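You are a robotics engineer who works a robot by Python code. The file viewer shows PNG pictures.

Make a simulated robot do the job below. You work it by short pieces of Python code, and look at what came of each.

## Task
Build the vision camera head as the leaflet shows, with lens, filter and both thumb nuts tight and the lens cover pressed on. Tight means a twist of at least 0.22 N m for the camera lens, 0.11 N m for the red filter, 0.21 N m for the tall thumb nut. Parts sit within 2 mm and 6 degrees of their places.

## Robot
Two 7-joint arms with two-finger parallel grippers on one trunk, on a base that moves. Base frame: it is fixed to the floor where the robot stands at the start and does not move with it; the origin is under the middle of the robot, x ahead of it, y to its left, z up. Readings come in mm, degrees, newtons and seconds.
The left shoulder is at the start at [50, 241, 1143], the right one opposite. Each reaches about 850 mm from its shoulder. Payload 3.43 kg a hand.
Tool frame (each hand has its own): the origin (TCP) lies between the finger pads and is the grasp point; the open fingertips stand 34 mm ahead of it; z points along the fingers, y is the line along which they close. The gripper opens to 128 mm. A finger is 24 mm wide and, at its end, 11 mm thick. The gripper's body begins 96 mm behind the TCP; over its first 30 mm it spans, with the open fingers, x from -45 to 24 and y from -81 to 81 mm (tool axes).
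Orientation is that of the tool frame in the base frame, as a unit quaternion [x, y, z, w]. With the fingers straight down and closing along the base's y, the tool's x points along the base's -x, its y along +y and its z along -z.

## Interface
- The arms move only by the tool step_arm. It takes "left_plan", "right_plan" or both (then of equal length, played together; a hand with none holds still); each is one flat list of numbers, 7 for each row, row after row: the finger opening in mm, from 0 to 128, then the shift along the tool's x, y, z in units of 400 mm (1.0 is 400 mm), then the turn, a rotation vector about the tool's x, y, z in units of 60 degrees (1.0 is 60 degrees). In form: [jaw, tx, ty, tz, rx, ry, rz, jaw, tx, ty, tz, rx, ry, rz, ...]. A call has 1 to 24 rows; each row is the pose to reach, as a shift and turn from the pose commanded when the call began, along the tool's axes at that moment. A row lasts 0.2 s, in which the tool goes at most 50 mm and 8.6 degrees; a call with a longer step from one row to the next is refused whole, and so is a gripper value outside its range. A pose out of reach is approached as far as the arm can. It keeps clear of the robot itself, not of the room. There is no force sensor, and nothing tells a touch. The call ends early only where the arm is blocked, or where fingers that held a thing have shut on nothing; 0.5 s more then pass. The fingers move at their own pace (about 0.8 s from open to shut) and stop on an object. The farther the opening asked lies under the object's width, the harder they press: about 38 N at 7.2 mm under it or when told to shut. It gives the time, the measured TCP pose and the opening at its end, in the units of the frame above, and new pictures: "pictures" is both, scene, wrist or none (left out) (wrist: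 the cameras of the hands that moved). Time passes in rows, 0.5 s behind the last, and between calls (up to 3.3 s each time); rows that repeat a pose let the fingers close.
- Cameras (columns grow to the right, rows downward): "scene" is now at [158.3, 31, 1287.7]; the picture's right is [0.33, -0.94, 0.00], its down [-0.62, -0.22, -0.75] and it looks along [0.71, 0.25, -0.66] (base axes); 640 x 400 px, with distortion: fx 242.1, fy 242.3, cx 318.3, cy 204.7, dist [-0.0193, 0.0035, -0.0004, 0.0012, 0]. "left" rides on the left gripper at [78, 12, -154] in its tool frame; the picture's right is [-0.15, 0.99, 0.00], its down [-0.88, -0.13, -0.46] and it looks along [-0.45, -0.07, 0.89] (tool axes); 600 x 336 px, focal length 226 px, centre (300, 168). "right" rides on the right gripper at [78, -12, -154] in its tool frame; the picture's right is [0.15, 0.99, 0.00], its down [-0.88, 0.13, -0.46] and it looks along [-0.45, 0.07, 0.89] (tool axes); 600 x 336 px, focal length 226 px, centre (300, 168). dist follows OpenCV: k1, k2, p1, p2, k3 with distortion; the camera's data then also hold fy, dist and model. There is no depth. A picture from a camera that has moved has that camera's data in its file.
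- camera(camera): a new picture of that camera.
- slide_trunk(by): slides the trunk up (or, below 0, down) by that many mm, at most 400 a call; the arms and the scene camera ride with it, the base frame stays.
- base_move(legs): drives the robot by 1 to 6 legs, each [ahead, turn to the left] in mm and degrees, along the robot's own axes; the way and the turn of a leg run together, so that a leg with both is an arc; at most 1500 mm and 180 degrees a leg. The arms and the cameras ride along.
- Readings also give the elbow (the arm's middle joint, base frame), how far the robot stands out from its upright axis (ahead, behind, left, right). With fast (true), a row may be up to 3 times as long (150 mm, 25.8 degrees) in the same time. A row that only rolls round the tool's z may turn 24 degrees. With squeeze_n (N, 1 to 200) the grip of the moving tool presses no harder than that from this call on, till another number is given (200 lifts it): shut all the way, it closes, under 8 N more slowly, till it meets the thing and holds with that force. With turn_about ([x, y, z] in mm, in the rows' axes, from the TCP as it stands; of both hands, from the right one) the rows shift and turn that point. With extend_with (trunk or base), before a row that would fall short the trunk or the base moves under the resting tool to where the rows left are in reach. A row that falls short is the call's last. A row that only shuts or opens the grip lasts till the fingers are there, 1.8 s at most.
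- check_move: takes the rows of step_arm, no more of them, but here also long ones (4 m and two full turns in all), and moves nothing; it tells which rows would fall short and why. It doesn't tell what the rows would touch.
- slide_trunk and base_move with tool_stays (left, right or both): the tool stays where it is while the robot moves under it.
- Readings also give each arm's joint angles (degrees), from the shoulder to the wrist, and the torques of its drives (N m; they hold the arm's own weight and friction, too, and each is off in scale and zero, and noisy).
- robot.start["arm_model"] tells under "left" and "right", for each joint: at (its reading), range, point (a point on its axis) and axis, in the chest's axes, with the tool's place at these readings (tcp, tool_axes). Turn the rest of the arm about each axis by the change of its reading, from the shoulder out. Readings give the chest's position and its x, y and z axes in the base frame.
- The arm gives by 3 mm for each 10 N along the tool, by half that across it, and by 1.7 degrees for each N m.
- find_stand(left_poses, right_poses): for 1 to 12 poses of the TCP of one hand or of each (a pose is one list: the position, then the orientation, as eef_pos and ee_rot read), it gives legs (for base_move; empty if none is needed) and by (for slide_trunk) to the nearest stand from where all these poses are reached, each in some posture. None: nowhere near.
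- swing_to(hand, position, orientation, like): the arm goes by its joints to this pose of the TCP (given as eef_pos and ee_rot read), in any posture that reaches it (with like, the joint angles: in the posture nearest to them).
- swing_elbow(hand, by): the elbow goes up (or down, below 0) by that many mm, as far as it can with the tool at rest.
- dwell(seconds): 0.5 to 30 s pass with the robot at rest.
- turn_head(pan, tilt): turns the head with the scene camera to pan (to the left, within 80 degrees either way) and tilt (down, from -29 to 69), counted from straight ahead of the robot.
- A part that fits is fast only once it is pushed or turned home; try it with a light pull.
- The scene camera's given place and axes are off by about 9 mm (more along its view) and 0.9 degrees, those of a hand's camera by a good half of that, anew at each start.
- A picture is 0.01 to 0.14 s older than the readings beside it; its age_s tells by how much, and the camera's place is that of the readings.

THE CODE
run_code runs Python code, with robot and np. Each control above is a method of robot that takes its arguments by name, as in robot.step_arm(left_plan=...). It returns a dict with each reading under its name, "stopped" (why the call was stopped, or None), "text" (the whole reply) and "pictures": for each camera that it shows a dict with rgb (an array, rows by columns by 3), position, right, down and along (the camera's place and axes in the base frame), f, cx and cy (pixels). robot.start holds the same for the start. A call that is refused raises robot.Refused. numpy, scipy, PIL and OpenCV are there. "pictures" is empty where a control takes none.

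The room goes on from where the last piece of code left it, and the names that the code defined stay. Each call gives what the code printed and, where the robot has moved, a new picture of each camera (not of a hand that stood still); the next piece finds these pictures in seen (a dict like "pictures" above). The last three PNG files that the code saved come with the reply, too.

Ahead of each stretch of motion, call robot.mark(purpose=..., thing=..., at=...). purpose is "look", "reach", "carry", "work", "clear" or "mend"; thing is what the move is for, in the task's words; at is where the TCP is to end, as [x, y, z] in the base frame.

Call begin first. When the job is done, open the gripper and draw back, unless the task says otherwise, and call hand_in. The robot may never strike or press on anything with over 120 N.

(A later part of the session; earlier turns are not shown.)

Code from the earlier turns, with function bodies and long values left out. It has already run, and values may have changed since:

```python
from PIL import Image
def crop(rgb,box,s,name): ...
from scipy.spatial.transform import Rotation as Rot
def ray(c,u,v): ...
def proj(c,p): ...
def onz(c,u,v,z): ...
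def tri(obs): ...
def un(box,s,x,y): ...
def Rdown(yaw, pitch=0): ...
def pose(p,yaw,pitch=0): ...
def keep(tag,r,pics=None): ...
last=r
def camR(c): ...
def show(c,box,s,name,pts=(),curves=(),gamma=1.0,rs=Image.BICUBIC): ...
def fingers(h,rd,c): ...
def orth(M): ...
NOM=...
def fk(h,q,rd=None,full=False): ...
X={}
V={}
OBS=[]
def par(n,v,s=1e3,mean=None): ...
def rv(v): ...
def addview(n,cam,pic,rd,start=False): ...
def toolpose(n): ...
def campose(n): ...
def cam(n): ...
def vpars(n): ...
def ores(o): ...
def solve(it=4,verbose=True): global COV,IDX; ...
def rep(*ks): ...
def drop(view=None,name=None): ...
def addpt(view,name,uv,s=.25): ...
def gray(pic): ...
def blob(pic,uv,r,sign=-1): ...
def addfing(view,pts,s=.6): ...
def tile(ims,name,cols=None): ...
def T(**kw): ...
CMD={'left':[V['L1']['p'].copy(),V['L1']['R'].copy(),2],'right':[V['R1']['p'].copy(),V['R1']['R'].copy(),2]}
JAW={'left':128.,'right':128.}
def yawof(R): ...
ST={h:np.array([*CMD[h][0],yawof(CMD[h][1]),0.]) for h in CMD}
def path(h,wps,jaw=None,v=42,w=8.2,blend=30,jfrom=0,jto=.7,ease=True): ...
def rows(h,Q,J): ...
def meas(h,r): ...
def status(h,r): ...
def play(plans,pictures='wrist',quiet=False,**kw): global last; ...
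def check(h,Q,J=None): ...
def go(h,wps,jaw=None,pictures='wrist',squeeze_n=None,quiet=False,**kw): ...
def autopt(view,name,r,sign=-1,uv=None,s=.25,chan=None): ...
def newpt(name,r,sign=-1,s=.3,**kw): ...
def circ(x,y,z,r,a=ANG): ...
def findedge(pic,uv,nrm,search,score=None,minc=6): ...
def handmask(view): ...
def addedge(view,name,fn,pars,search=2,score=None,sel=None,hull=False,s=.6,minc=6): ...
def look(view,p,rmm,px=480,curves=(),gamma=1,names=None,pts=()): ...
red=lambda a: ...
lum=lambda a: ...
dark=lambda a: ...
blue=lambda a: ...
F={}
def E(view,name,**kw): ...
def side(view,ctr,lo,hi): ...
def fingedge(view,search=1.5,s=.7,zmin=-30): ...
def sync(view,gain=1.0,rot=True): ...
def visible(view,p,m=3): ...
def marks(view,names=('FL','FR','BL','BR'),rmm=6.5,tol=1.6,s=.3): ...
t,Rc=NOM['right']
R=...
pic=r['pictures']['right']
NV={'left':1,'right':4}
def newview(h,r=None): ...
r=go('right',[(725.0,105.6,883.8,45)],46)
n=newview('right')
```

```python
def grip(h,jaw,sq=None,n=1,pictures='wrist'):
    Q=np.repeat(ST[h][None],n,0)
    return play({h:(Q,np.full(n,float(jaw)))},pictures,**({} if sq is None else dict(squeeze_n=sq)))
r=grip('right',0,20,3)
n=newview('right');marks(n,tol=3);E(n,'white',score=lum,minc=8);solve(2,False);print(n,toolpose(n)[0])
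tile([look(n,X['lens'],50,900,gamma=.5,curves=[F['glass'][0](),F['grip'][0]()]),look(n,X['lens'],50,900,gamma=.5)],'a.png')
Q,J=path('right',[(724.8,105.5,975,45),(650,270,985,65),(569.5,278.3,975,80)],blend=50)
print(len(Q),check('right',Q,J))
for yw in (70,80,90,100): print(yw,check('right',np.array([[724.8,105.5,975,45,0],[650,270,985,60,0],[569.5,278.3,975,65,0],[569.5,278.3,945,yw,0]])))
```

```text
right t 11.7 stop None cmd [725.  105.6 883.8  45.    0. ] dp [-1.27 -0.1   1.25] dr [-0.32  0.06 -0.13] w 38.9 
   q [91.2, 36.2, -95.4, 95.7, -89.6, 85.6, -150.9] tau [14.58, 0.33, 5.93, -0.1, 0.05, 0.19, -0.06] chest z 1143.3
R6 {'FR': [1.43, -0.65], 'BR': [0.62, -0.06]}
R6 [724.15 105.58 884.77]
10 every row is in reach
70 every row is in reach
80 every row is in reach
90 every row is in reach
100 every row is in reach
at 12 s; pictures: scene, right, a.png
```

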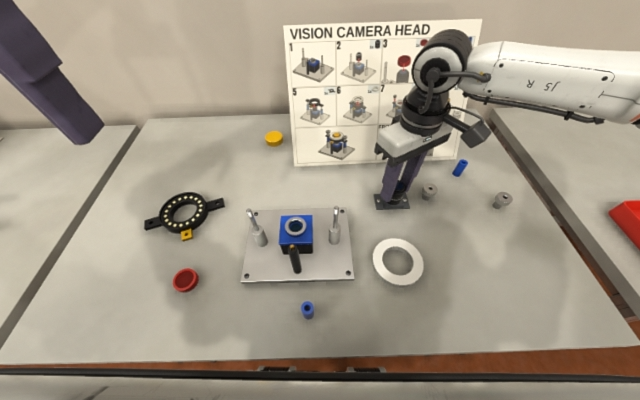

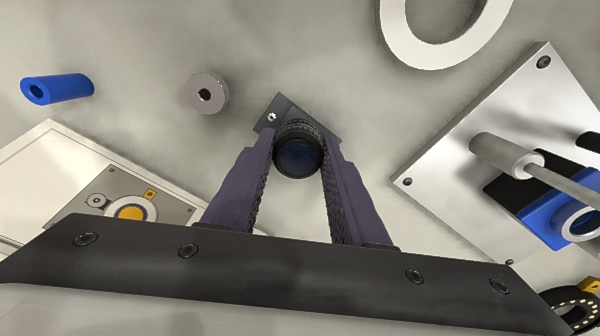

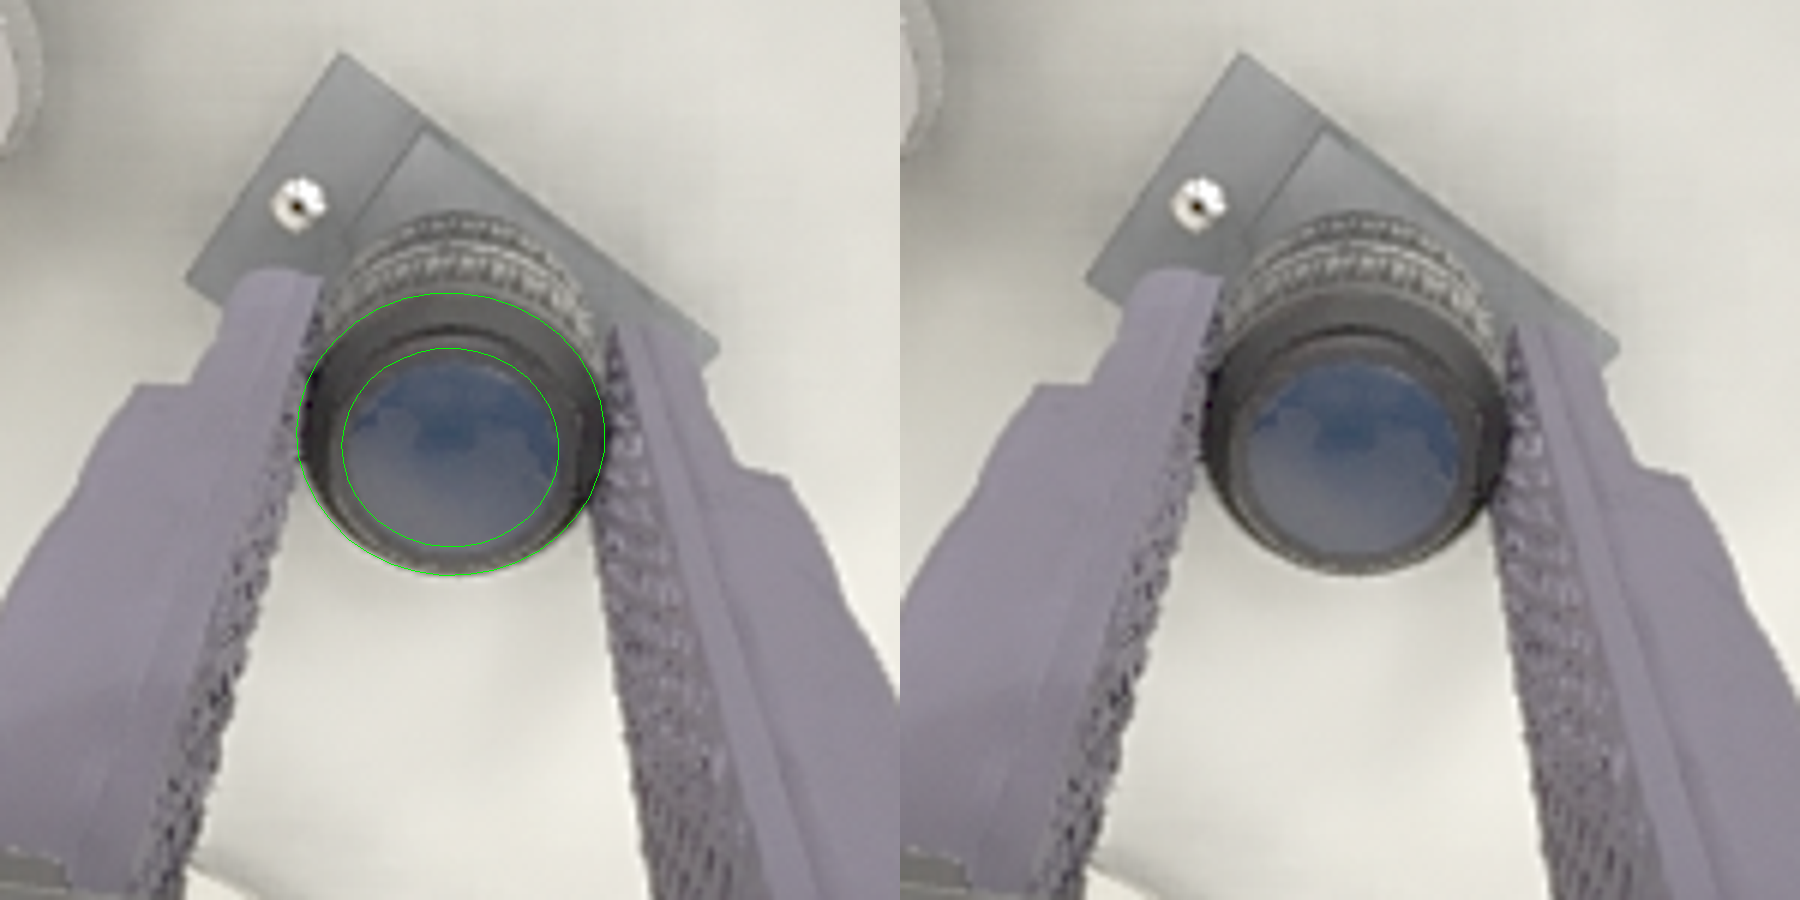

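```python
robot.mark(purpose='carry',thing='camera lens',at=[569.5,278.3,945])
r=go('right',[(725,105.6,945,45),(690,200,1005,62)],blend=30,pictures='both')
n=newview('right');S=r['pictures']['scene']
def slook(S,p,rmm,px=700,curves=(),gamma=.6,pts=(),ref='S2'):
    old=V[ref]['pic'];V[ref]['pic']=dict(old,rgb=S['rgb'])
    try: return look(ref,p,rmm,px,curves,gamma,pts=pts)
    finally: V[ref]['pic']=old
p,R=toolpose(n);print(n,p)
dz=p[2]-884.8
tile([slook(S,p-[0,0,35],50,900),slook(S,p-[0,0,35],50,900,curves=[circ(p[0]+.3,p[1],875+dz,13.6),circ(p[0]+.3,p[1],835+dz,18),circ(p[0]+.3,p[1],825+dz,12.5)])],'a.png')
tile([slook(S,(725,105.5,835),40,700,curves=[circ(725,105.5,835,18)]),look(n,(725,105.5,835),40,700,gamma=.6,curves=[circ(725,105.5,835,18)])],'b.png')
```

```text
right t 13.4 stop None cmd [ 690.  200. 1005.   62.    0.] dp [-0.24  0.3   1.58] dr [-0.43 -0.03  0.01] w 38.9 
   q [101.2, 20.2, -87.0, 87.5, -79.8, 97.7, -159.3] tau [16.13, 1.15, 6.57, -0.92, 0.04, 0.05, 0.01] chest z 1143.3
R7 [ 689.76  200.3  1006.58]
at 13 s; pictures: scene, right, a.png, b.png
```

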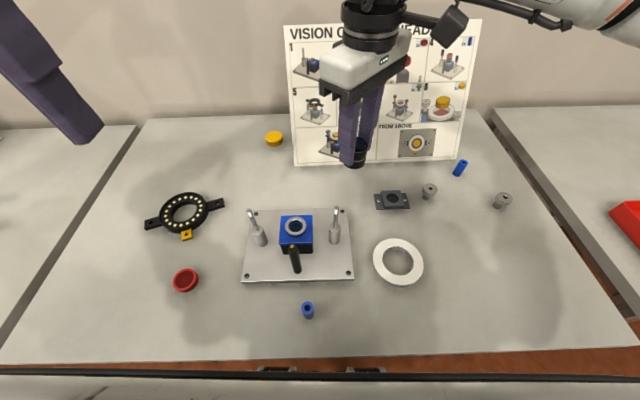

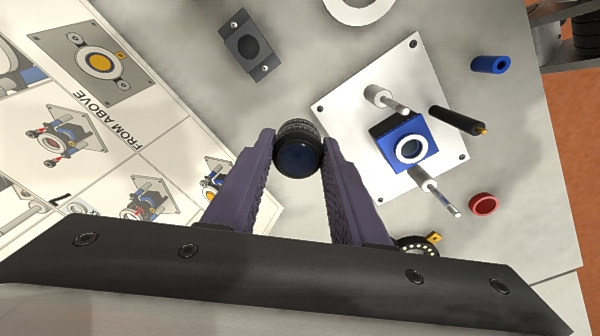

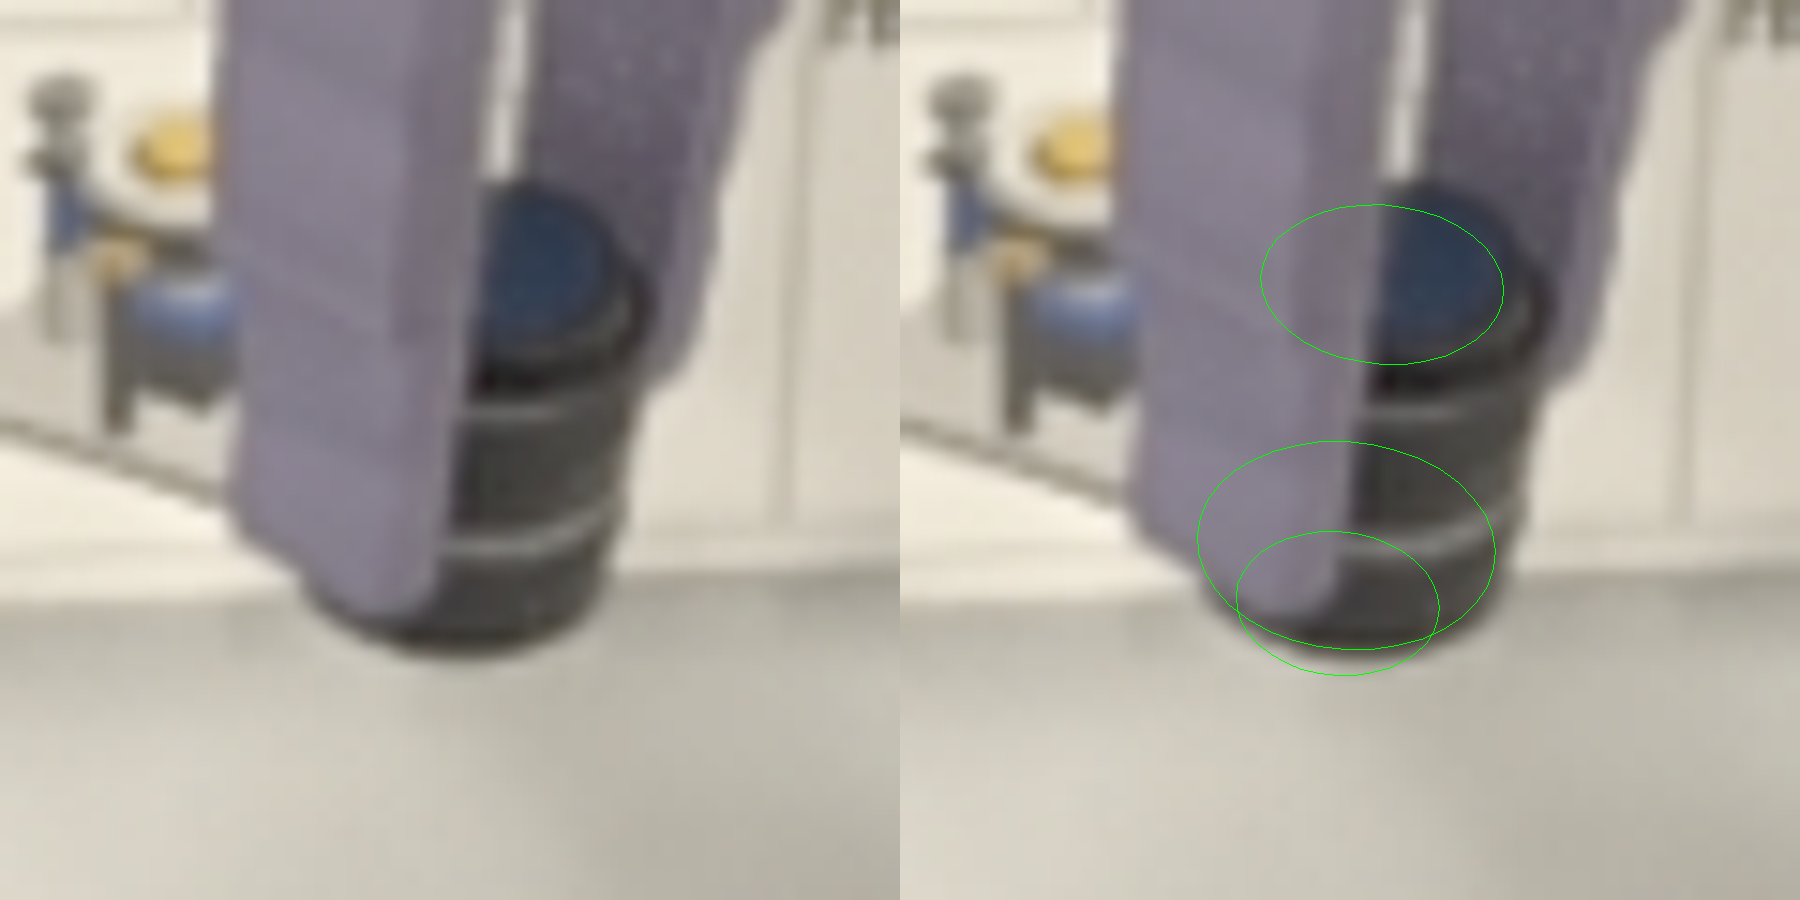

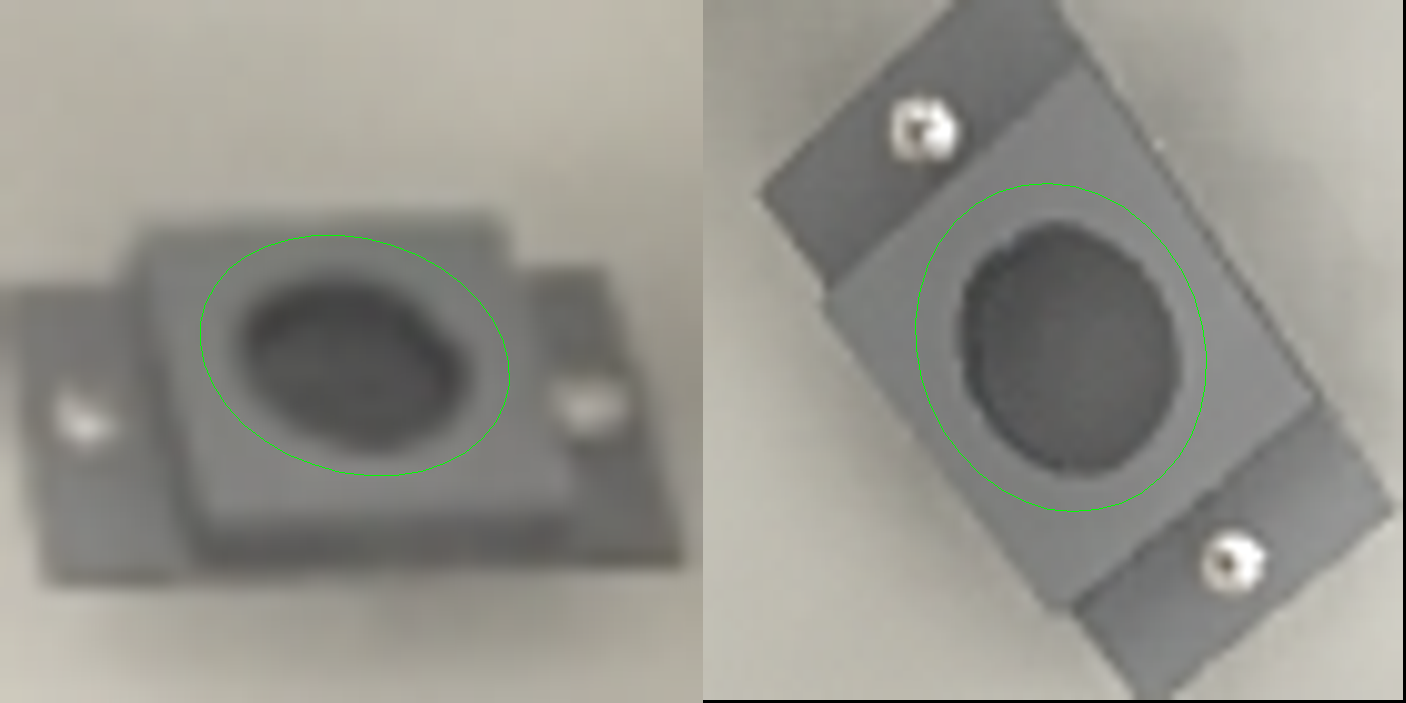

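```python
n='R7';S7=S
marks(n,tol=3);E(n,'mount',score=red,minc=25);E(n,'mount_in',score=dark,sel=side(n,X['mount'],-1,0),s=1);E(n,'white',score=lum,minc=8)
marks(n,('tabh','sp1h'),6,2.5,s=.4)
solve(2);rep('he_right','mount','mount_in','lens','lens2','FL','FR','BL','BR');print(toolpose(n)[0],toolpose('R6')[0])
show(V[n]['pic'],(0,0,260,240),6,None).rotate(-125,Image.BICUBIC,expand=True).resize((1700,1700)).save('a.png')
show(S7,(280,15,490,175),8,'b.png')
```

```text
R7 {'FL': [-0.27, 0.53], 'FR': [-0.14, 0.78], 'BR': [-0.03, 0.37]}
R7 {'tabh': [-0.19, 0.24], 'sp1h': [-0.13, 1.02]}
L0 0.21; R0 0.18; S0 0.16; L1 0.14; R1 0.28; S1 0.28; S2 0.27; R2 0.34; R3 0.33; R4 0.13; R5 0.11; R6 0.10; R7 0.16; 
he_right [-7.46  3.48  8.35  0.28  0.1  -0.45] +- [0.4  0.22 1.01 0.06 0.07 0.06]
mount [569.3  278.44 891.11  19.32] +- [0.32 0.33 1.03 0.07]
mount_in [13.14] +- [0.16]
lens [724.67 105.42 874.93  13.67] +- [0.35 0.35 1.19 0.14]
lens2 [871.93  19.67 855.  ] +- [1.36 0.25 5.  ]
FL [476.35 348.79 831.96] +- [0.4  0.4  1.09]
FR [529.62 168.54 831.82] +- [0.35 0.32 1.03]
BL [608.61 387.98 831.48] +- [0.45 0.52 1.16]
BR [662.02 207.68 831.36] +- [0.29 0.41 1.11]
[ 689.57  199.87 1006.51] [724.18 105.63 884.75]
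at 13 s; pictures: a.png, b.png
```

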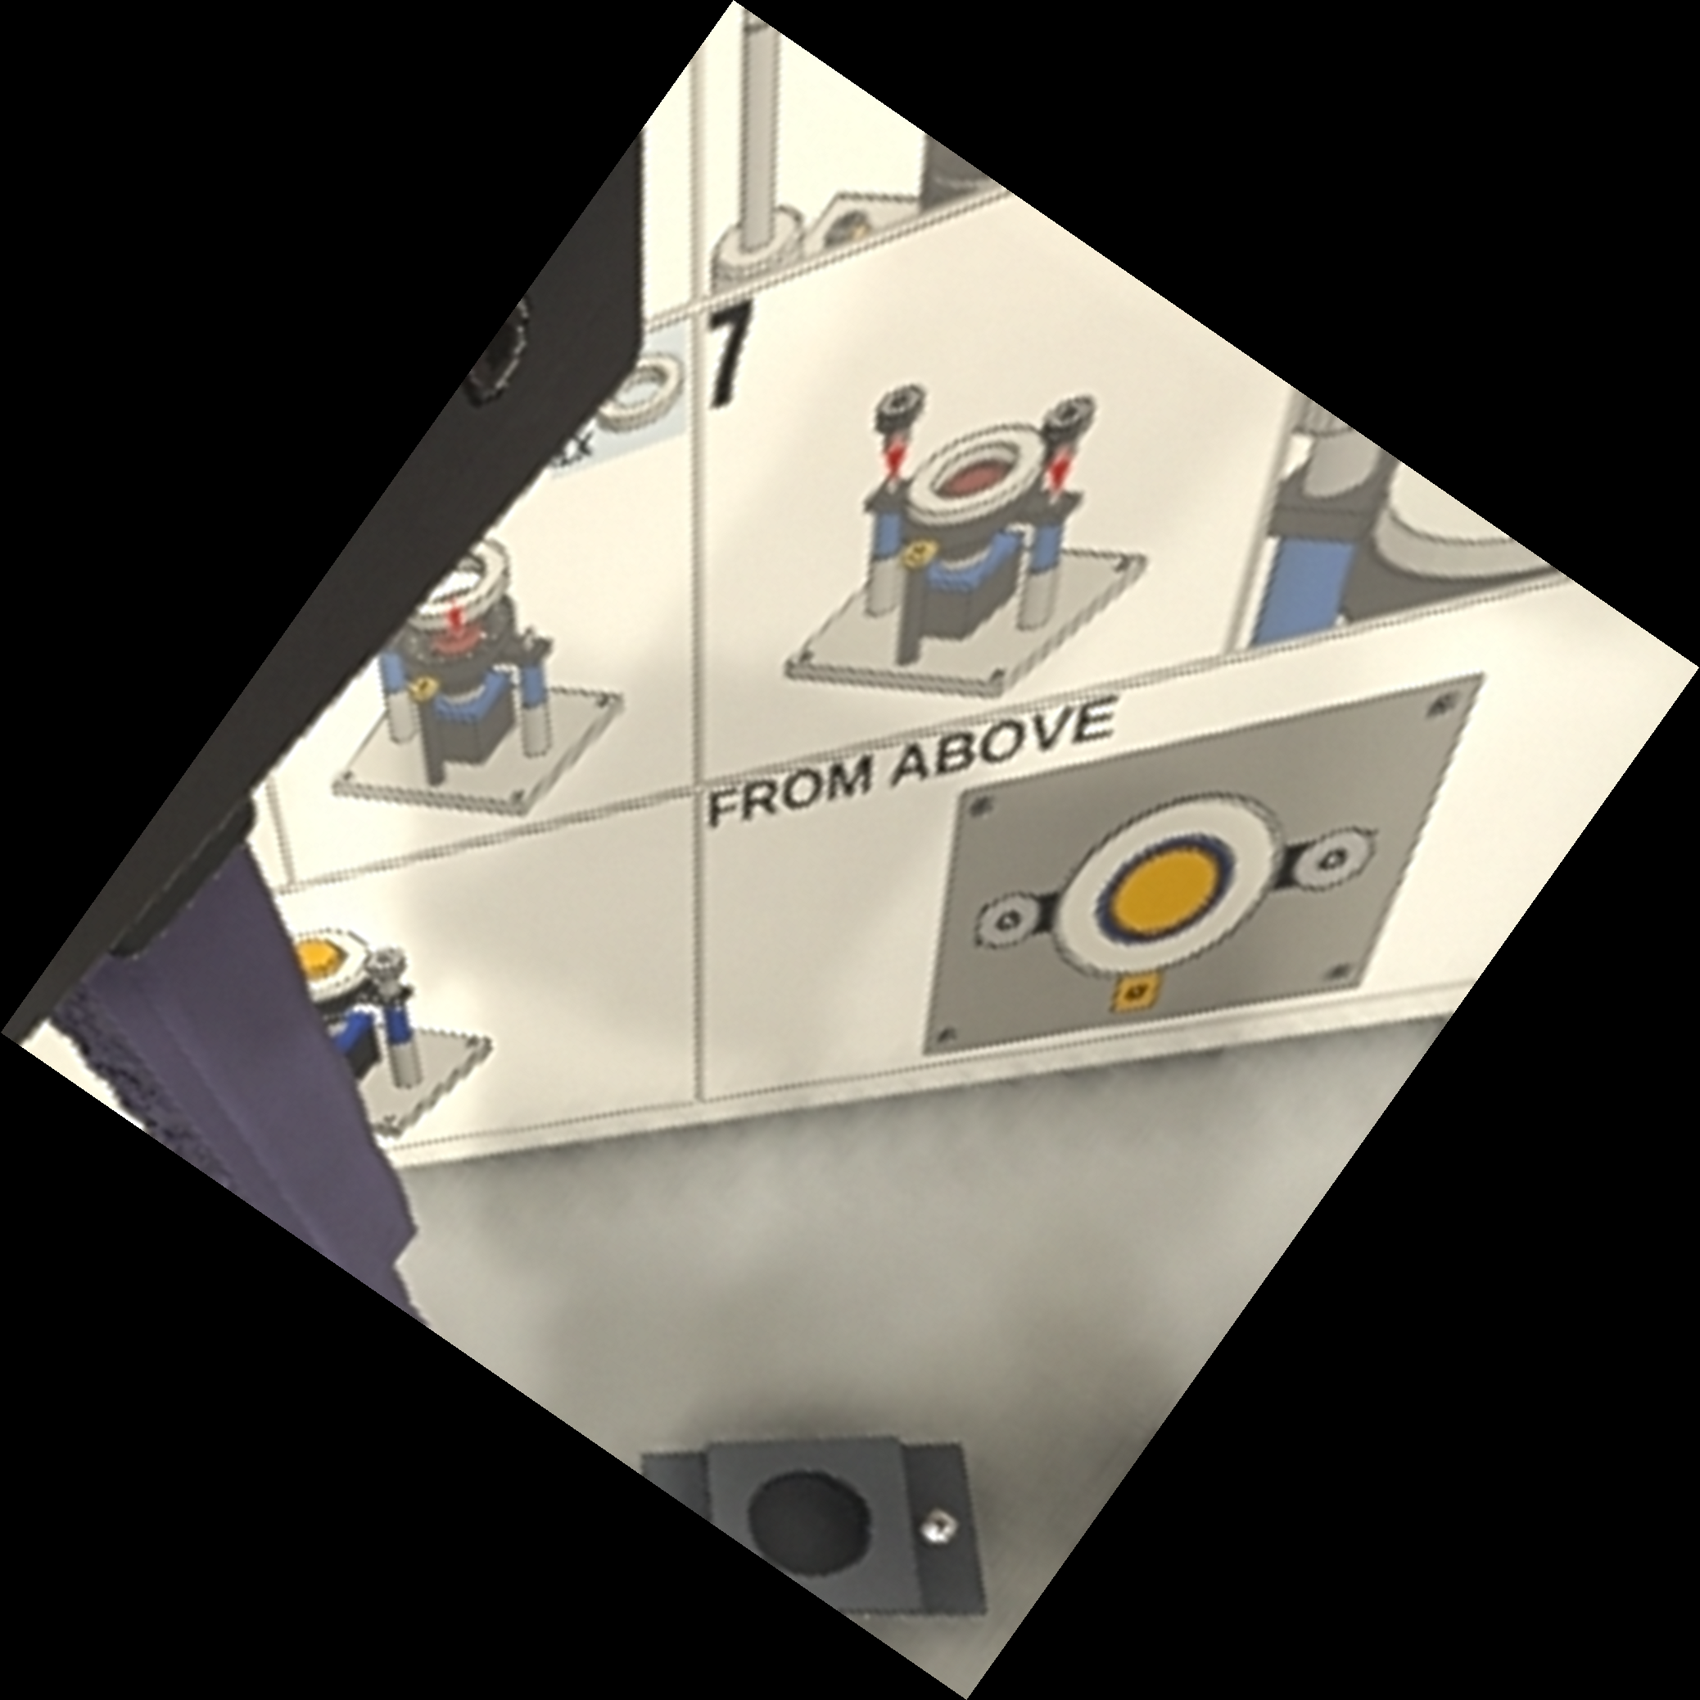

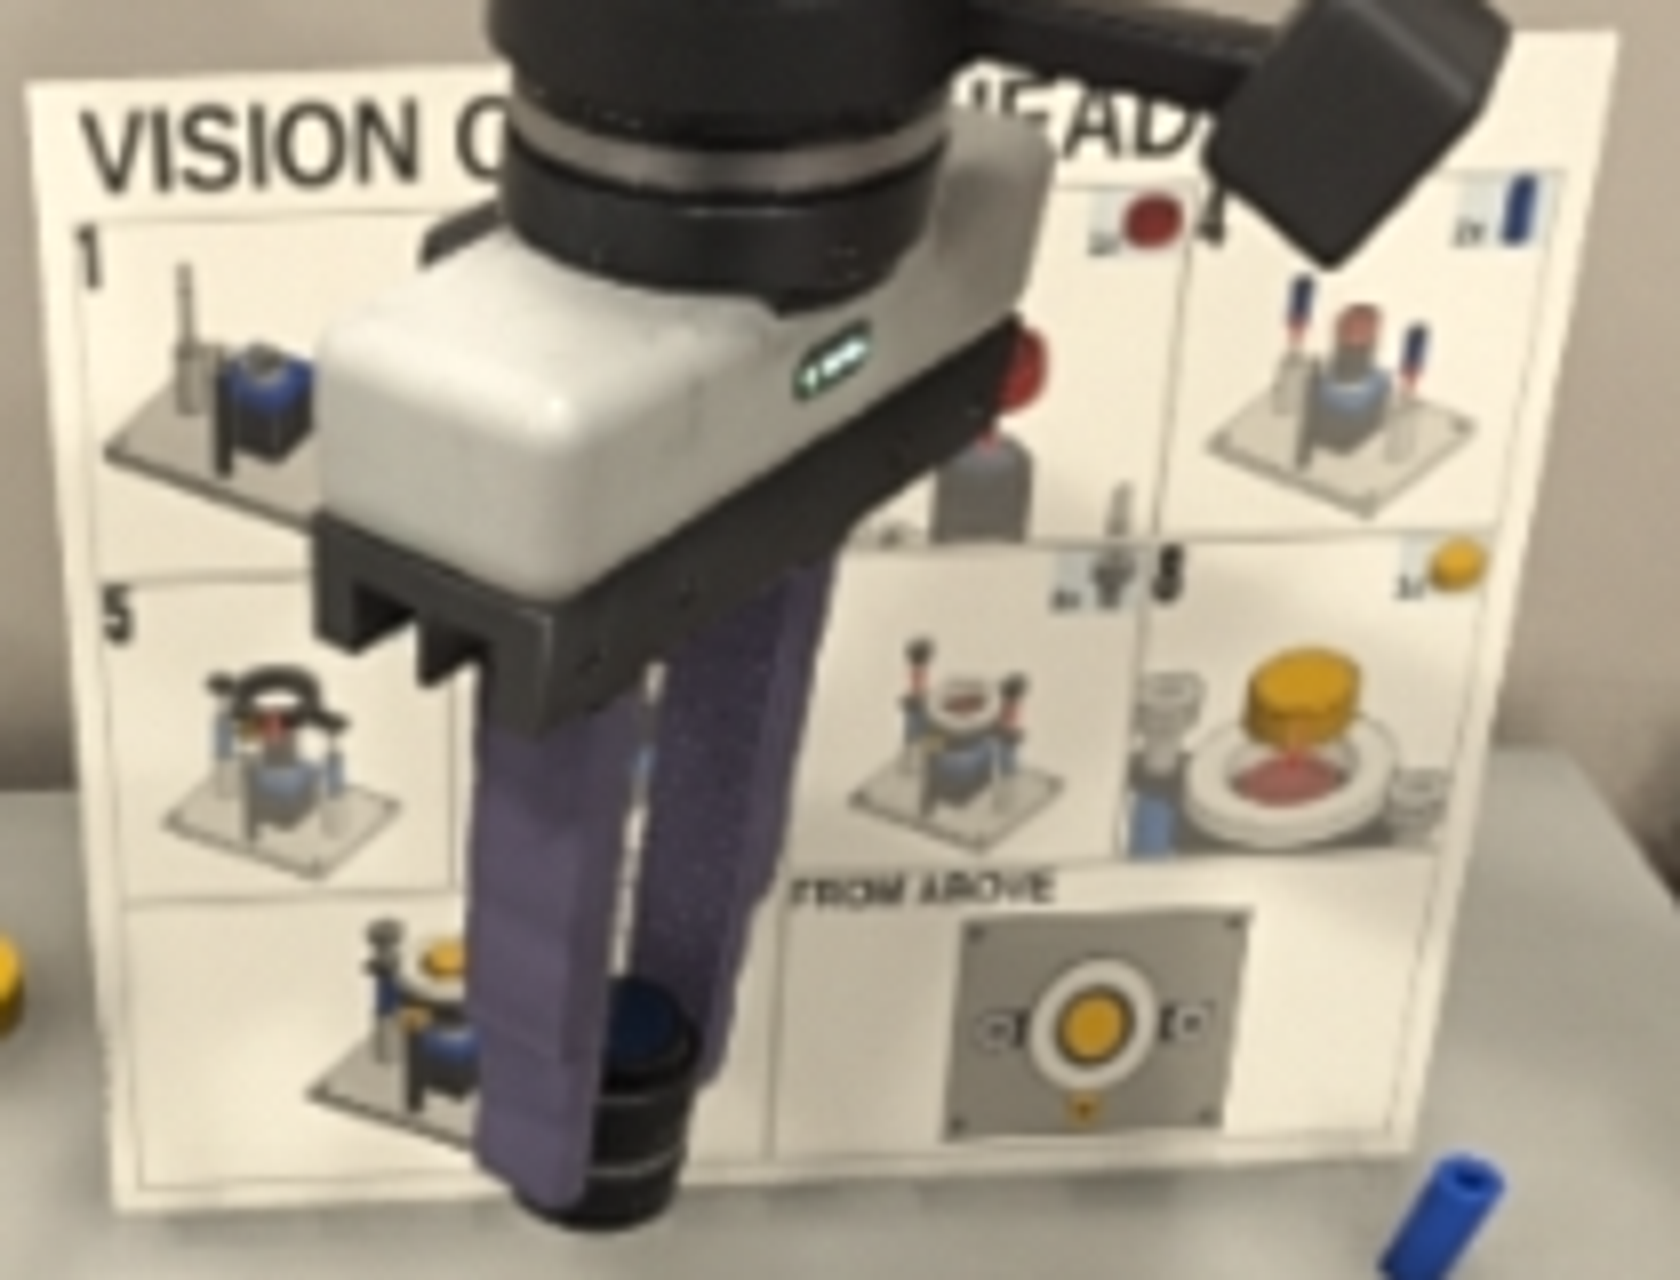

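```python
sync('R7',.7)
def soft(Q,J,k=1):
    # ends a path gently: one more row close to the end
    if len(Q)>1:
        Q=np.vstack([Q[:-1],Q[-1]+.25*(Q[-2]-Q[-1]),Q[-1]]);J=np.r_[J,J[-1]]
    return Q,J
def go(h,wps,jaw=None,pictures='wrist',squeeze_n=None,quiet=False,**kw):
    Q,J=soft(*path(h,wps,jaw,**kw))
    return play({h:(Q,J)},pictures,quiet,**({} if squeeze_n is None else dict(squeeze_n=squeeze_n)))
r=go('right',[(569.3,278.4,1012,86),(569.3,278.4,958,87)],blend=30,pictures='both')
n=newview('right');S=r['pictures']['scene']
marks(n,tol=3);E(n,'white',score=lum,minc=8);marks(n,('tabh','sp1h'),6,2.5,s=.4);solve(2,False)
rep('he_right','mount');p,R=toolpose(n);print(n,p,'lens end',p+R@[-.2,0,55])
tile([look(n,X['mount'],70,900,curves=[F['mount'][0]()],gamma=.7),slook(S,X['mount'],70,900,curves=[F['mount'][0]()])],'a.png')
```

```text
right t 15.3 stop None cmd [569.3 278.4 958.   87.    0. ] dp [-0.42 -1.03  0.4 ] dr [ 0.07 -0.06 -0.16] w 38.9 
   q [97.4, 6.7, -88.4, 97.5, -82.5, 91.5, -161.2] tau [13.62, 0.52, 6.36, -1.04, 0.01, 0.09, -0.06] chest z 1143.5
R8 {'FR': [-0.99, -0.54], 'BR': [-0.88, -0.41]}
R8 {'sp1h': [-1.06, -0.6]}
he_right [-7.6   3.51  8.84  0.28  0.07 -0.44] +- [0.39 0.21 0.96 0.06 0.07 0.06]
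mount [569.61 278.49 890.8   19.32] +- [0.27 0.32 1.01 0.07]
R8 [568.41 277.49 958.52] lens end [568.46 277.77 903.52]
at 15 s; pictures: scene, right, a.png
```

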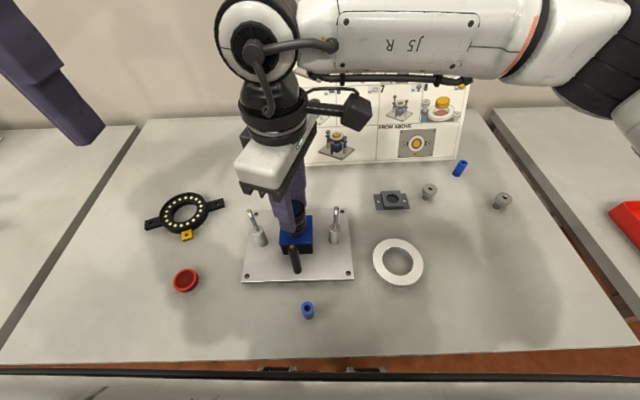

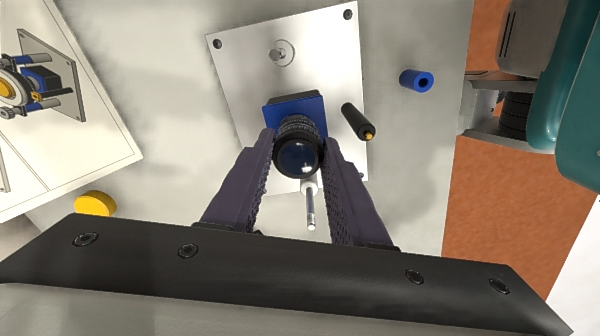

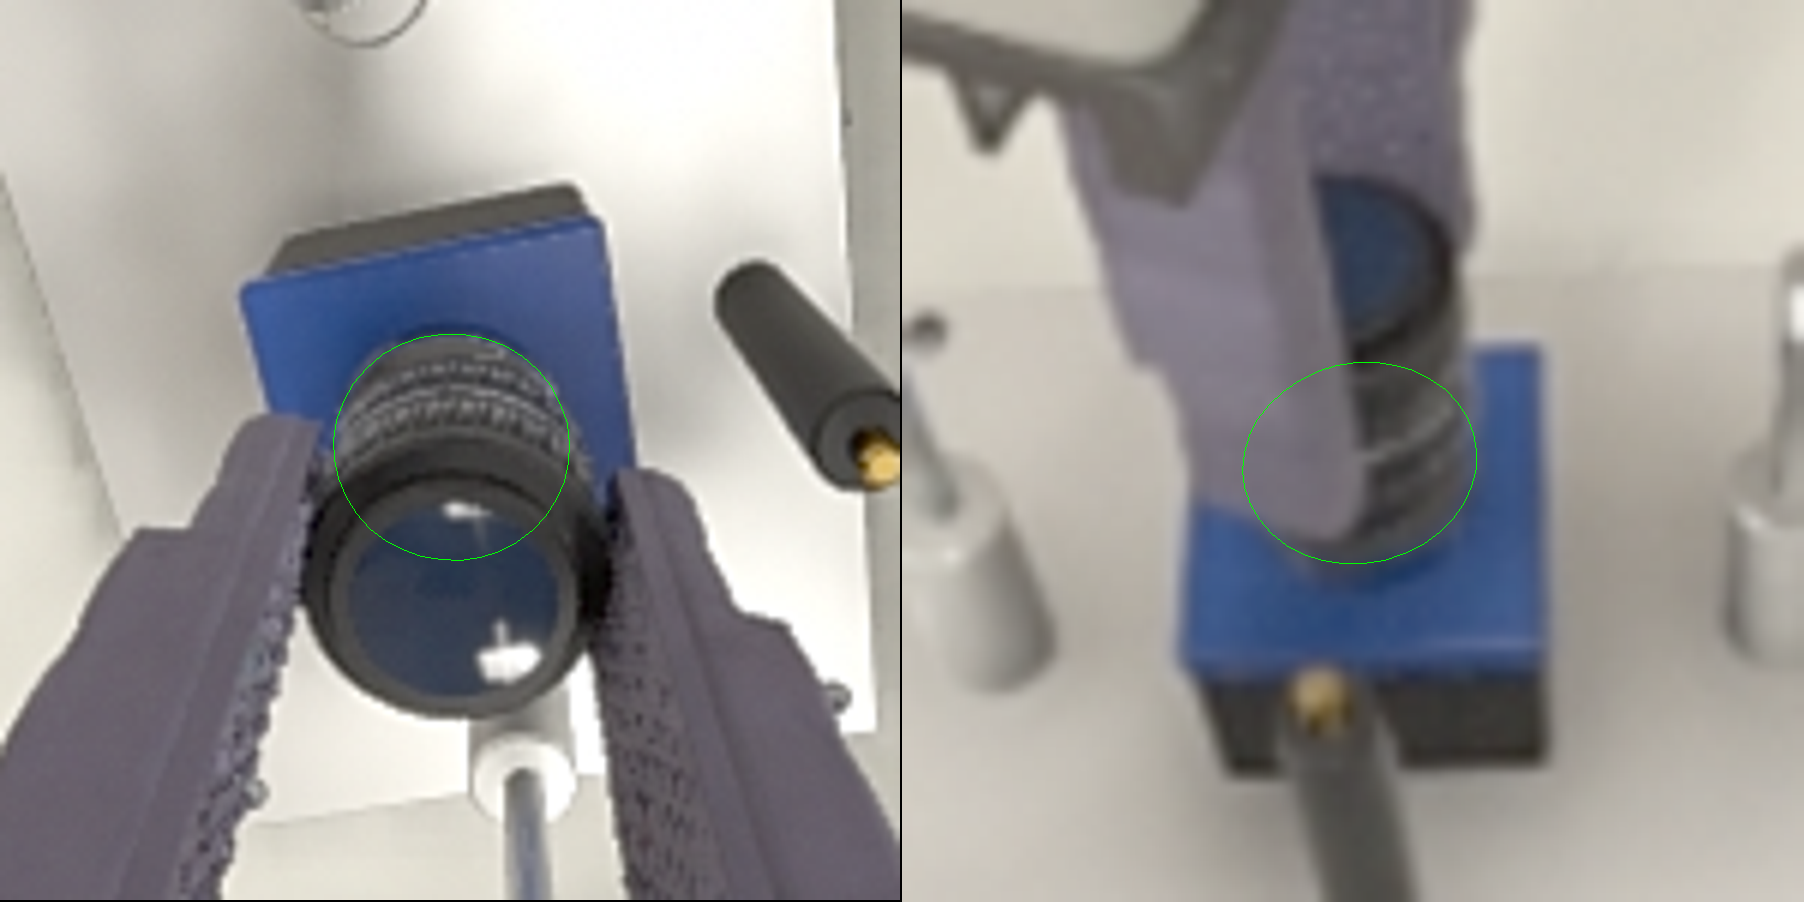

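```python
def wrench(h,r,ref):
    p,R,pts,ax=fk(h,r[h+'_joint angles'],r,True);p=p+R[:,2]*34
    Jv=np.cross(ax,p-pts);dt=np.array(r[h+'_joint torques'])-np.array(ref[h+'_joint torques'])
    sg=np.array([.4,.4,.3,.3,.08,.08])
    f=np.linalg.lstsq(Jv[:6]/sg[:,None],-dt[:6]/sg,rcond=None)[0]
    print('   force on hand',f.round(1),'tau7',r[h+'_joint torques'][6]);return f
ref=last;sync('R8')
r=go('right',[(569.6,278.3,946,87)],v=10)
wrench('right',r,ref)
n=newview('right');marks(n,tol=3);marks(n,('sp1h',),6,2.5,s=.4);solve(1,False);p,R=toolpose(n);print(n,p,'lens end',p+R@[-.2,0,55],X['mount'])
```

```text
right t 16.4 stop None cmd [569.6 278.3 946.   87.    0. ] dp [-0.23  0.56  0.49] dr [-0.06 -0.28  0.28] w 39.2 
   q [96.3, 6.4, -89.4, 97.4, -83.8, 90.6, -161.6] tau [13.5, -0.39, 6.99, -0.04, 0.72, -0.3, -0.12] chest z 1143.5
   force on hand [ 0. -0. -0.] tau7 -0.12
R9 {'BR': [-0.23, 0.6]}
R9 {'sp1h': [-0.27, 0.5]}
R9 [569.27 278.57 946.44] lens end [569.54 278.7  891.44] [569.61 278.55 890.84  19.32]
at 16 s; pictures: scene, right
```

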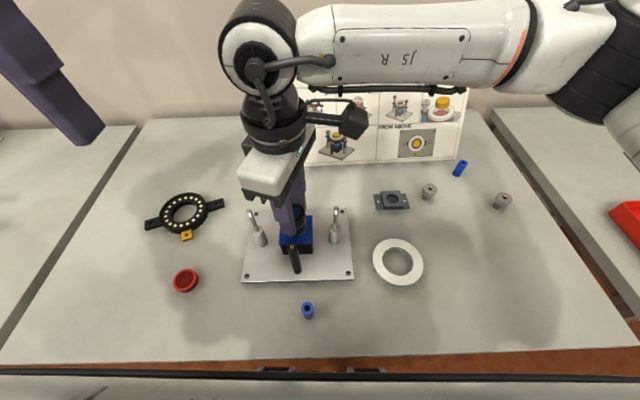

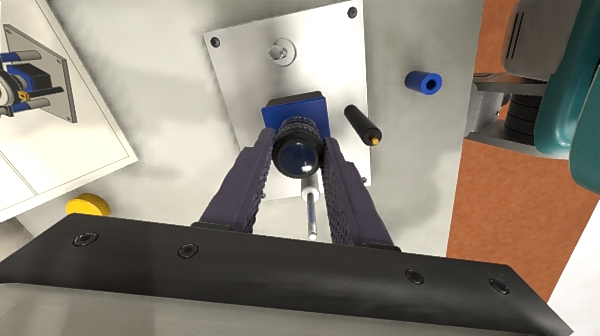

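```python
def wrench(h,r,ref):
    p,R,pts,ax=fk(h,r[h+'_joint angles'],r,True);p=p+R[:,2]*45
    Jv=np.cross(ax,p-pts)/1000;dt=np.array(r[h+'_joint torques'])-np.array(ref[h+'_joint torques'])
    sg=np.array([.4,.4,.3,.3,.2,.2])
    f=np.linalg.lstsq(Jv[:6]/sg[:,None],-dt[:6]/sg,rcond=None)[0]
    print('   force on hand',f.round(1),'tau7',r[h+'_joint torques'][6]);return f
wrench('right',last,ref)
def fix(h,extra=('sp1h',),off=(0,0,34),names=('FL','FR','BL','BR')):
    n=newview(h);marks(n,names,tol=3)
    if extra: marks(n,extra,6,2.5,s=.4)
    solve(1,False);p,R=toolpose(n);print(n,'tcp',p,'part',p+R@np.array(off,float),'tilt',np.degrees(R[:2,2]));return n
r=go('right',[(569.6,278.3,943.5,87)],v=10)
wrench('right',r,ref);n=fix('right',off=(-.2,0,55))
tile([show(V[k]['pic'],(260,100,340,190),7,None,gamma=.6) for k in('R8','R9',n)],'a.png')
```

```text
force on hand [ 2.9 -0.4 -1.2] tau7 -0.12
right t 16.7 stop None cmd [569.6 278.3 943.5  87.    0. ] dp [-0.18  0.53  3.  ] dr [-0.04 -0.27  0.27] w 39.1 
   q [96.3, 6.4, -89.4, 97.3, -83.8, 90.6, -161.7] tau [11.11, -0.97, 5.14, -0.15, 0.42, -0.53, -0.1] chest z 1143.6
   force on hand [ 2.4 -1.8  6.1] tau7 -0.1
R10 {'BR': [-0.28, 0.45]}
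R10 {'sp1h': [-0.2, 0.27]}
R10 tcp [569.3  278.62 946.44] part [569.56 278.77 891.44] tilt [ 0.26 -0.05]
at 17 s; pictures: scene, a.png
```

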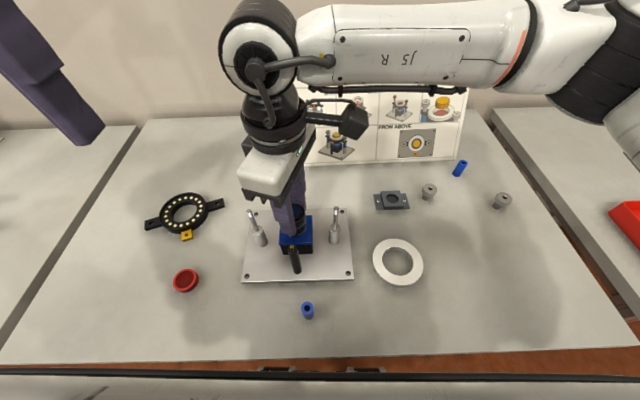

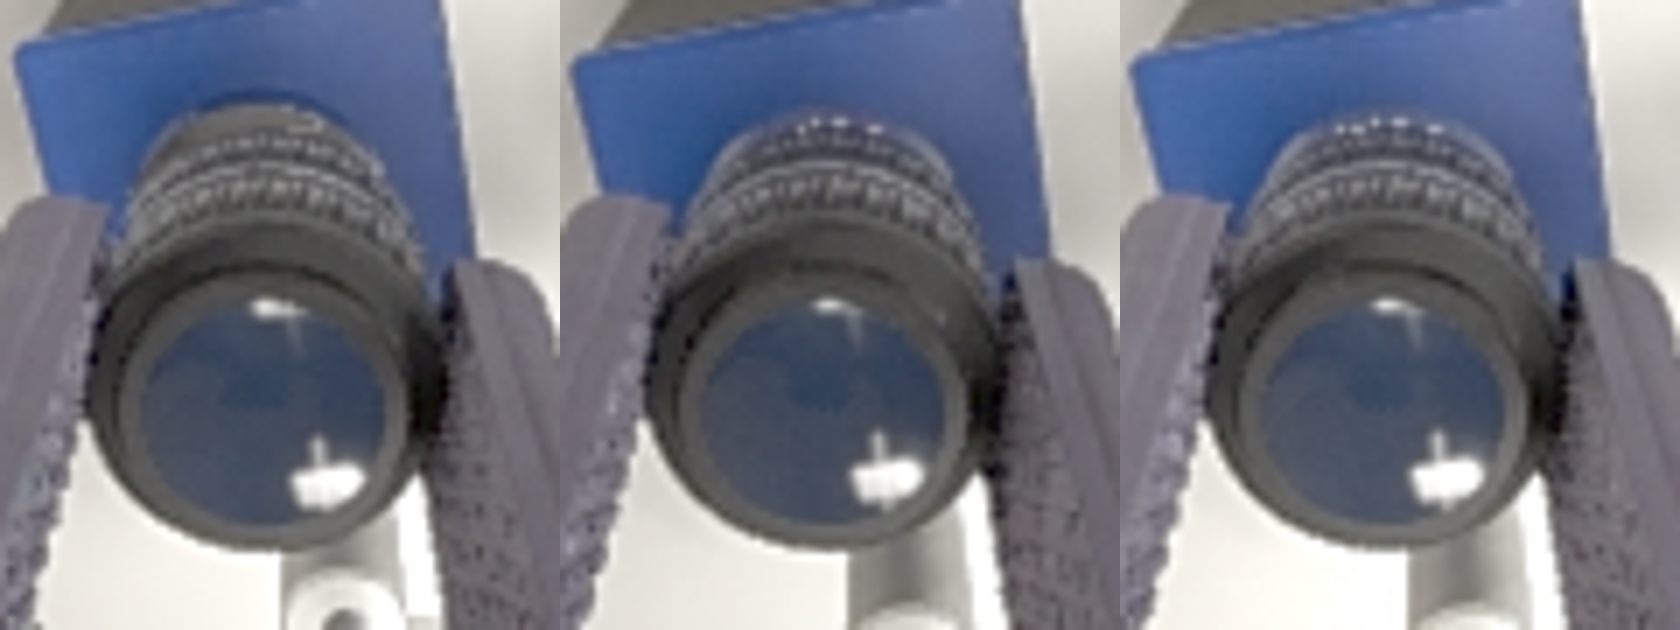

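```python
def roll(h,deg,step=21,jaw=None,sq=None,pictures='wrist',quiet=False):
    n=int(np.ceil(abs(deg)/step));st=np.ones(n)
    if n>3: st=np.r_[.5,np.ones(n-1),.5]
    Q=np.repeat(ST[h][None],len(st),0);Q[:,3]+=deg*np.cumsum(st)/st.sum()
    return play({h:(Q,np.full(len(Q),JAW[h] if jaw is None else float(jaw)))},pictures,quiet,**({} if sq is None else dict(squeeze_n=sq)))
robot.mark(purpose='work',thing='camera lens',at=[569.6,278.4,943])
r=roll('right',-180,sq=15);wrench('right',r,ref);n=fix('right',('sp1h','tabh'),off=(-.2,0,55))
```

```text
right t 19.1 stop None cmd [569.6 278.3 943.5 -93.    0. ] dp [ 0.45 -0.02  2.64] dr [-0.08  0.25  0.63] w 39.1 
   q [104.0, 6.1, -97.4, 97.2, -76.6, 82.5, 16.2] tau [13.17, 0.25, 6.08, -1.38, 0.16, -0.69, 0.02] chest z 1143.4
   force on hand [ 0.1 -2.2  2.4] tau7 0.02
R11 {'FL': [1.22, -0.7]}
R11 {'sp1h': [-0.08, -0.75]}
R11 tcp [569.84 278.08 946.22] part [569.58 277.8  891.22] tilt [-0.26 -0.08]
at 19 s; pictures: scene, right
```

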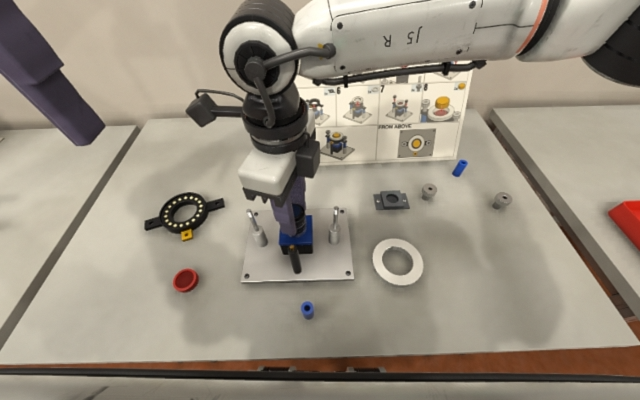

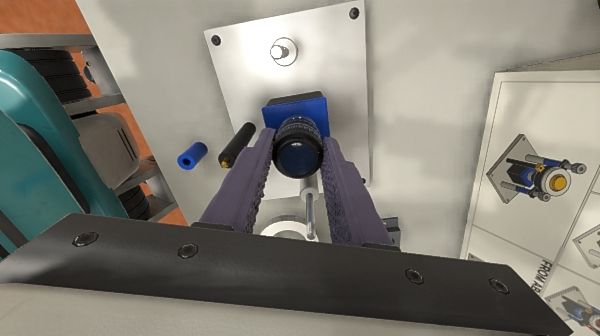

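```python
_blob=blob
def blob(pic,uv,r,sign=-1):
    p=dict(rgb=np.pad(np.asarray(pic['rgb']),((20,20),(20,20),(0,0)),'edge'));return _blob(p,np.array(uv)+20,r,sign)-20
def visible(view,p,m=3):
    c=cam(view);uv=proj(c,np.array(p[:3]));M=handmask(view)
    return (np.array(p[:3])-c['position'])@c['along']>30 and m+3<uv[0]<M.shape[1]-m-4 and m+3<uv[1]<M.shape[0]-m-4 and not M[int(uv[1])-m:int(uv[1])+m+1,int(uv[0])-m:int(uv[0])+m+1].any()
for k in('R9','R10','R11'): marks(k,tol=3)
r=roll('right',-146);wrench('right',r,ref);n=fix('right',('sp1h','tabh'),off=(-.2,0,55));rep('he_right','mount')
```

```text
R9 {'FR': [-0.08, 0.25], 'BR': [-0.05, 0.1]}
R10 {'FR': [-0.11, 0.23], 'BR': [-0.08, 0.13]}
R11 {'FL': [0.61, -0.07], 'BL': [0.98, 1.57]}
right t 21.1 stop None cmd [ 569.6  278.3  943.5 -239.     0. ] dp [-0.12  0.12  2.23] dr [ 0.02 -0.07  0.07] w 39.1 
   q [116.8, 2.9, -110.4, 97.5, -64.3, 69.8, 158.5] tau [12.18, 1.95, 5.04, -1.49, 0.52, -0.26, 0.02] chest z 1143.6
   force on hand [-0.8 -0.3  3.4] tau7 0.02
R12 {'FR': [0.94, 2.07]}
R12 {'sp1h': [-0.57, 2.0]}
R12 tcp [570.11 277.96 945.55] part [570.09 278.15 890.55] tilt [0.09 0.02]
he_right [-7.63  3.55  8.74  0.28  0.1  -0.42] +- [0.34 0.19 0.86 0.05 0.06 0.05]
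mount [569.68 278.69 890.72  19.32] +- [0.2  0.24 0.92 0.07]
at 21 s; pictures: scene, right
```

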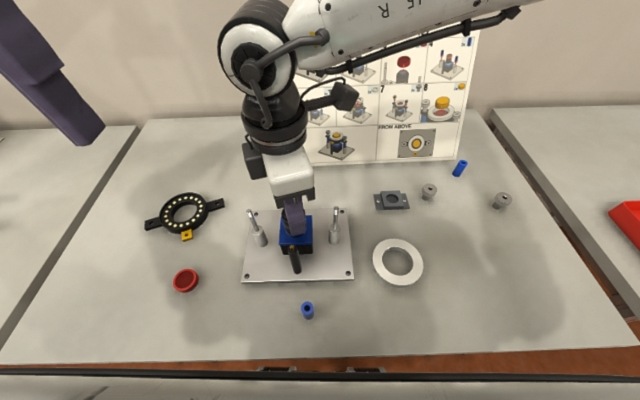

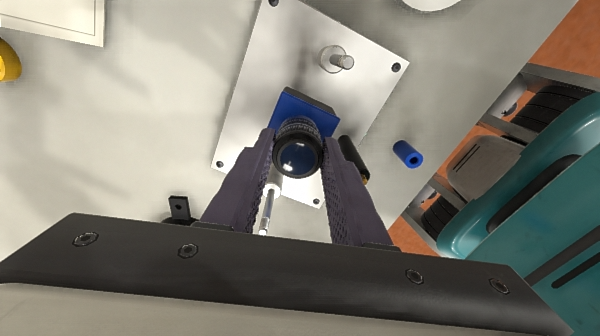

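```python
def rewind(h,deg,opening,sq,step=23):
    # open, roll back, and shut again, all on the same spot
    n=int(np.ceil(deg/step));st=np.r_[0,.3,np.ones(n-1),.55,.15,0]
    Q=np.repeat(ST[h][None],len(st),0);Q[:,3]+=deg*np.cumsum(st)/st.sum()
    J=np.full(len(Q),float(opening));J[-1]=0
    return play({h:(Q,J)},'wrist',squeeze_n=sq)
r=rewind('right',320,49,15);wrench('right',r,ref);n=fix('right',('sp1h','tabh'),off=(0,0,55))
assert 37<r['right_width']<40.2
r=roll('right',-110);wrench('right',r,ref);n2=fix('right',('sp1h','tabh'),off=(0,0,55))
tile([show(V[k]['pic'],(260,100,340,190),7,None,gamma=.6) for k in('R12',n,n2)],'a.png')
```

```text
right t 26.8 stop None cmd [569.6 278.3 943.5  81.    0. ] dp [-0.32  0.65  0.74] dr [-0.08 -0.03  0.37] w 38.8 
   q [96.2, 6.4, -89.4, 97.3, -83.8, 90.6, -155.9] tau [13.15, -0.41, 6.57, -0.16, 0.51, -0.33, -0.05] chest z 1142.2
   force on hand [ 2.4 -0.7  0.3] tau7 -0.05
R13 {'BR': [0.23, -0.58]}
R13 {'sp1h': [0.74, -0.78]}
R13 tcp [569.51 279.37 944.18] part [569.55 279.3  889.18] tilt [ 0.04 -0.07]
right t 28.6 stop None cmd [569.6 278.3 943.5 -29.    0. ] dp [1.01 0.11 0.6 ] dr [-0.09  0.04  0.31] w 38.8 
   q [100.8, 6.4, -93.9, 97.2, -79.7, 86.1, -46.6] tau [12.94, 0.2, 6.11, -0.41, 0.55, -0.77, 0.01] chest z 1141.3
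   force on hand [ 1.8 -1.6  2.1] tau7 0.01
R14 {'FR': [0.18, -1.08], 'BL': [0.29, 1.28], 'BR': [-0.99, -0.24]}
R14 {'sp1h': [1.14, -1.01]}
R14 tcp [570.74 278.28 944.16] part [570.69 278.18 889.16] tilt [-0.05 -0.1 ]
at 29 s; pictures: scene, right, a.png
```

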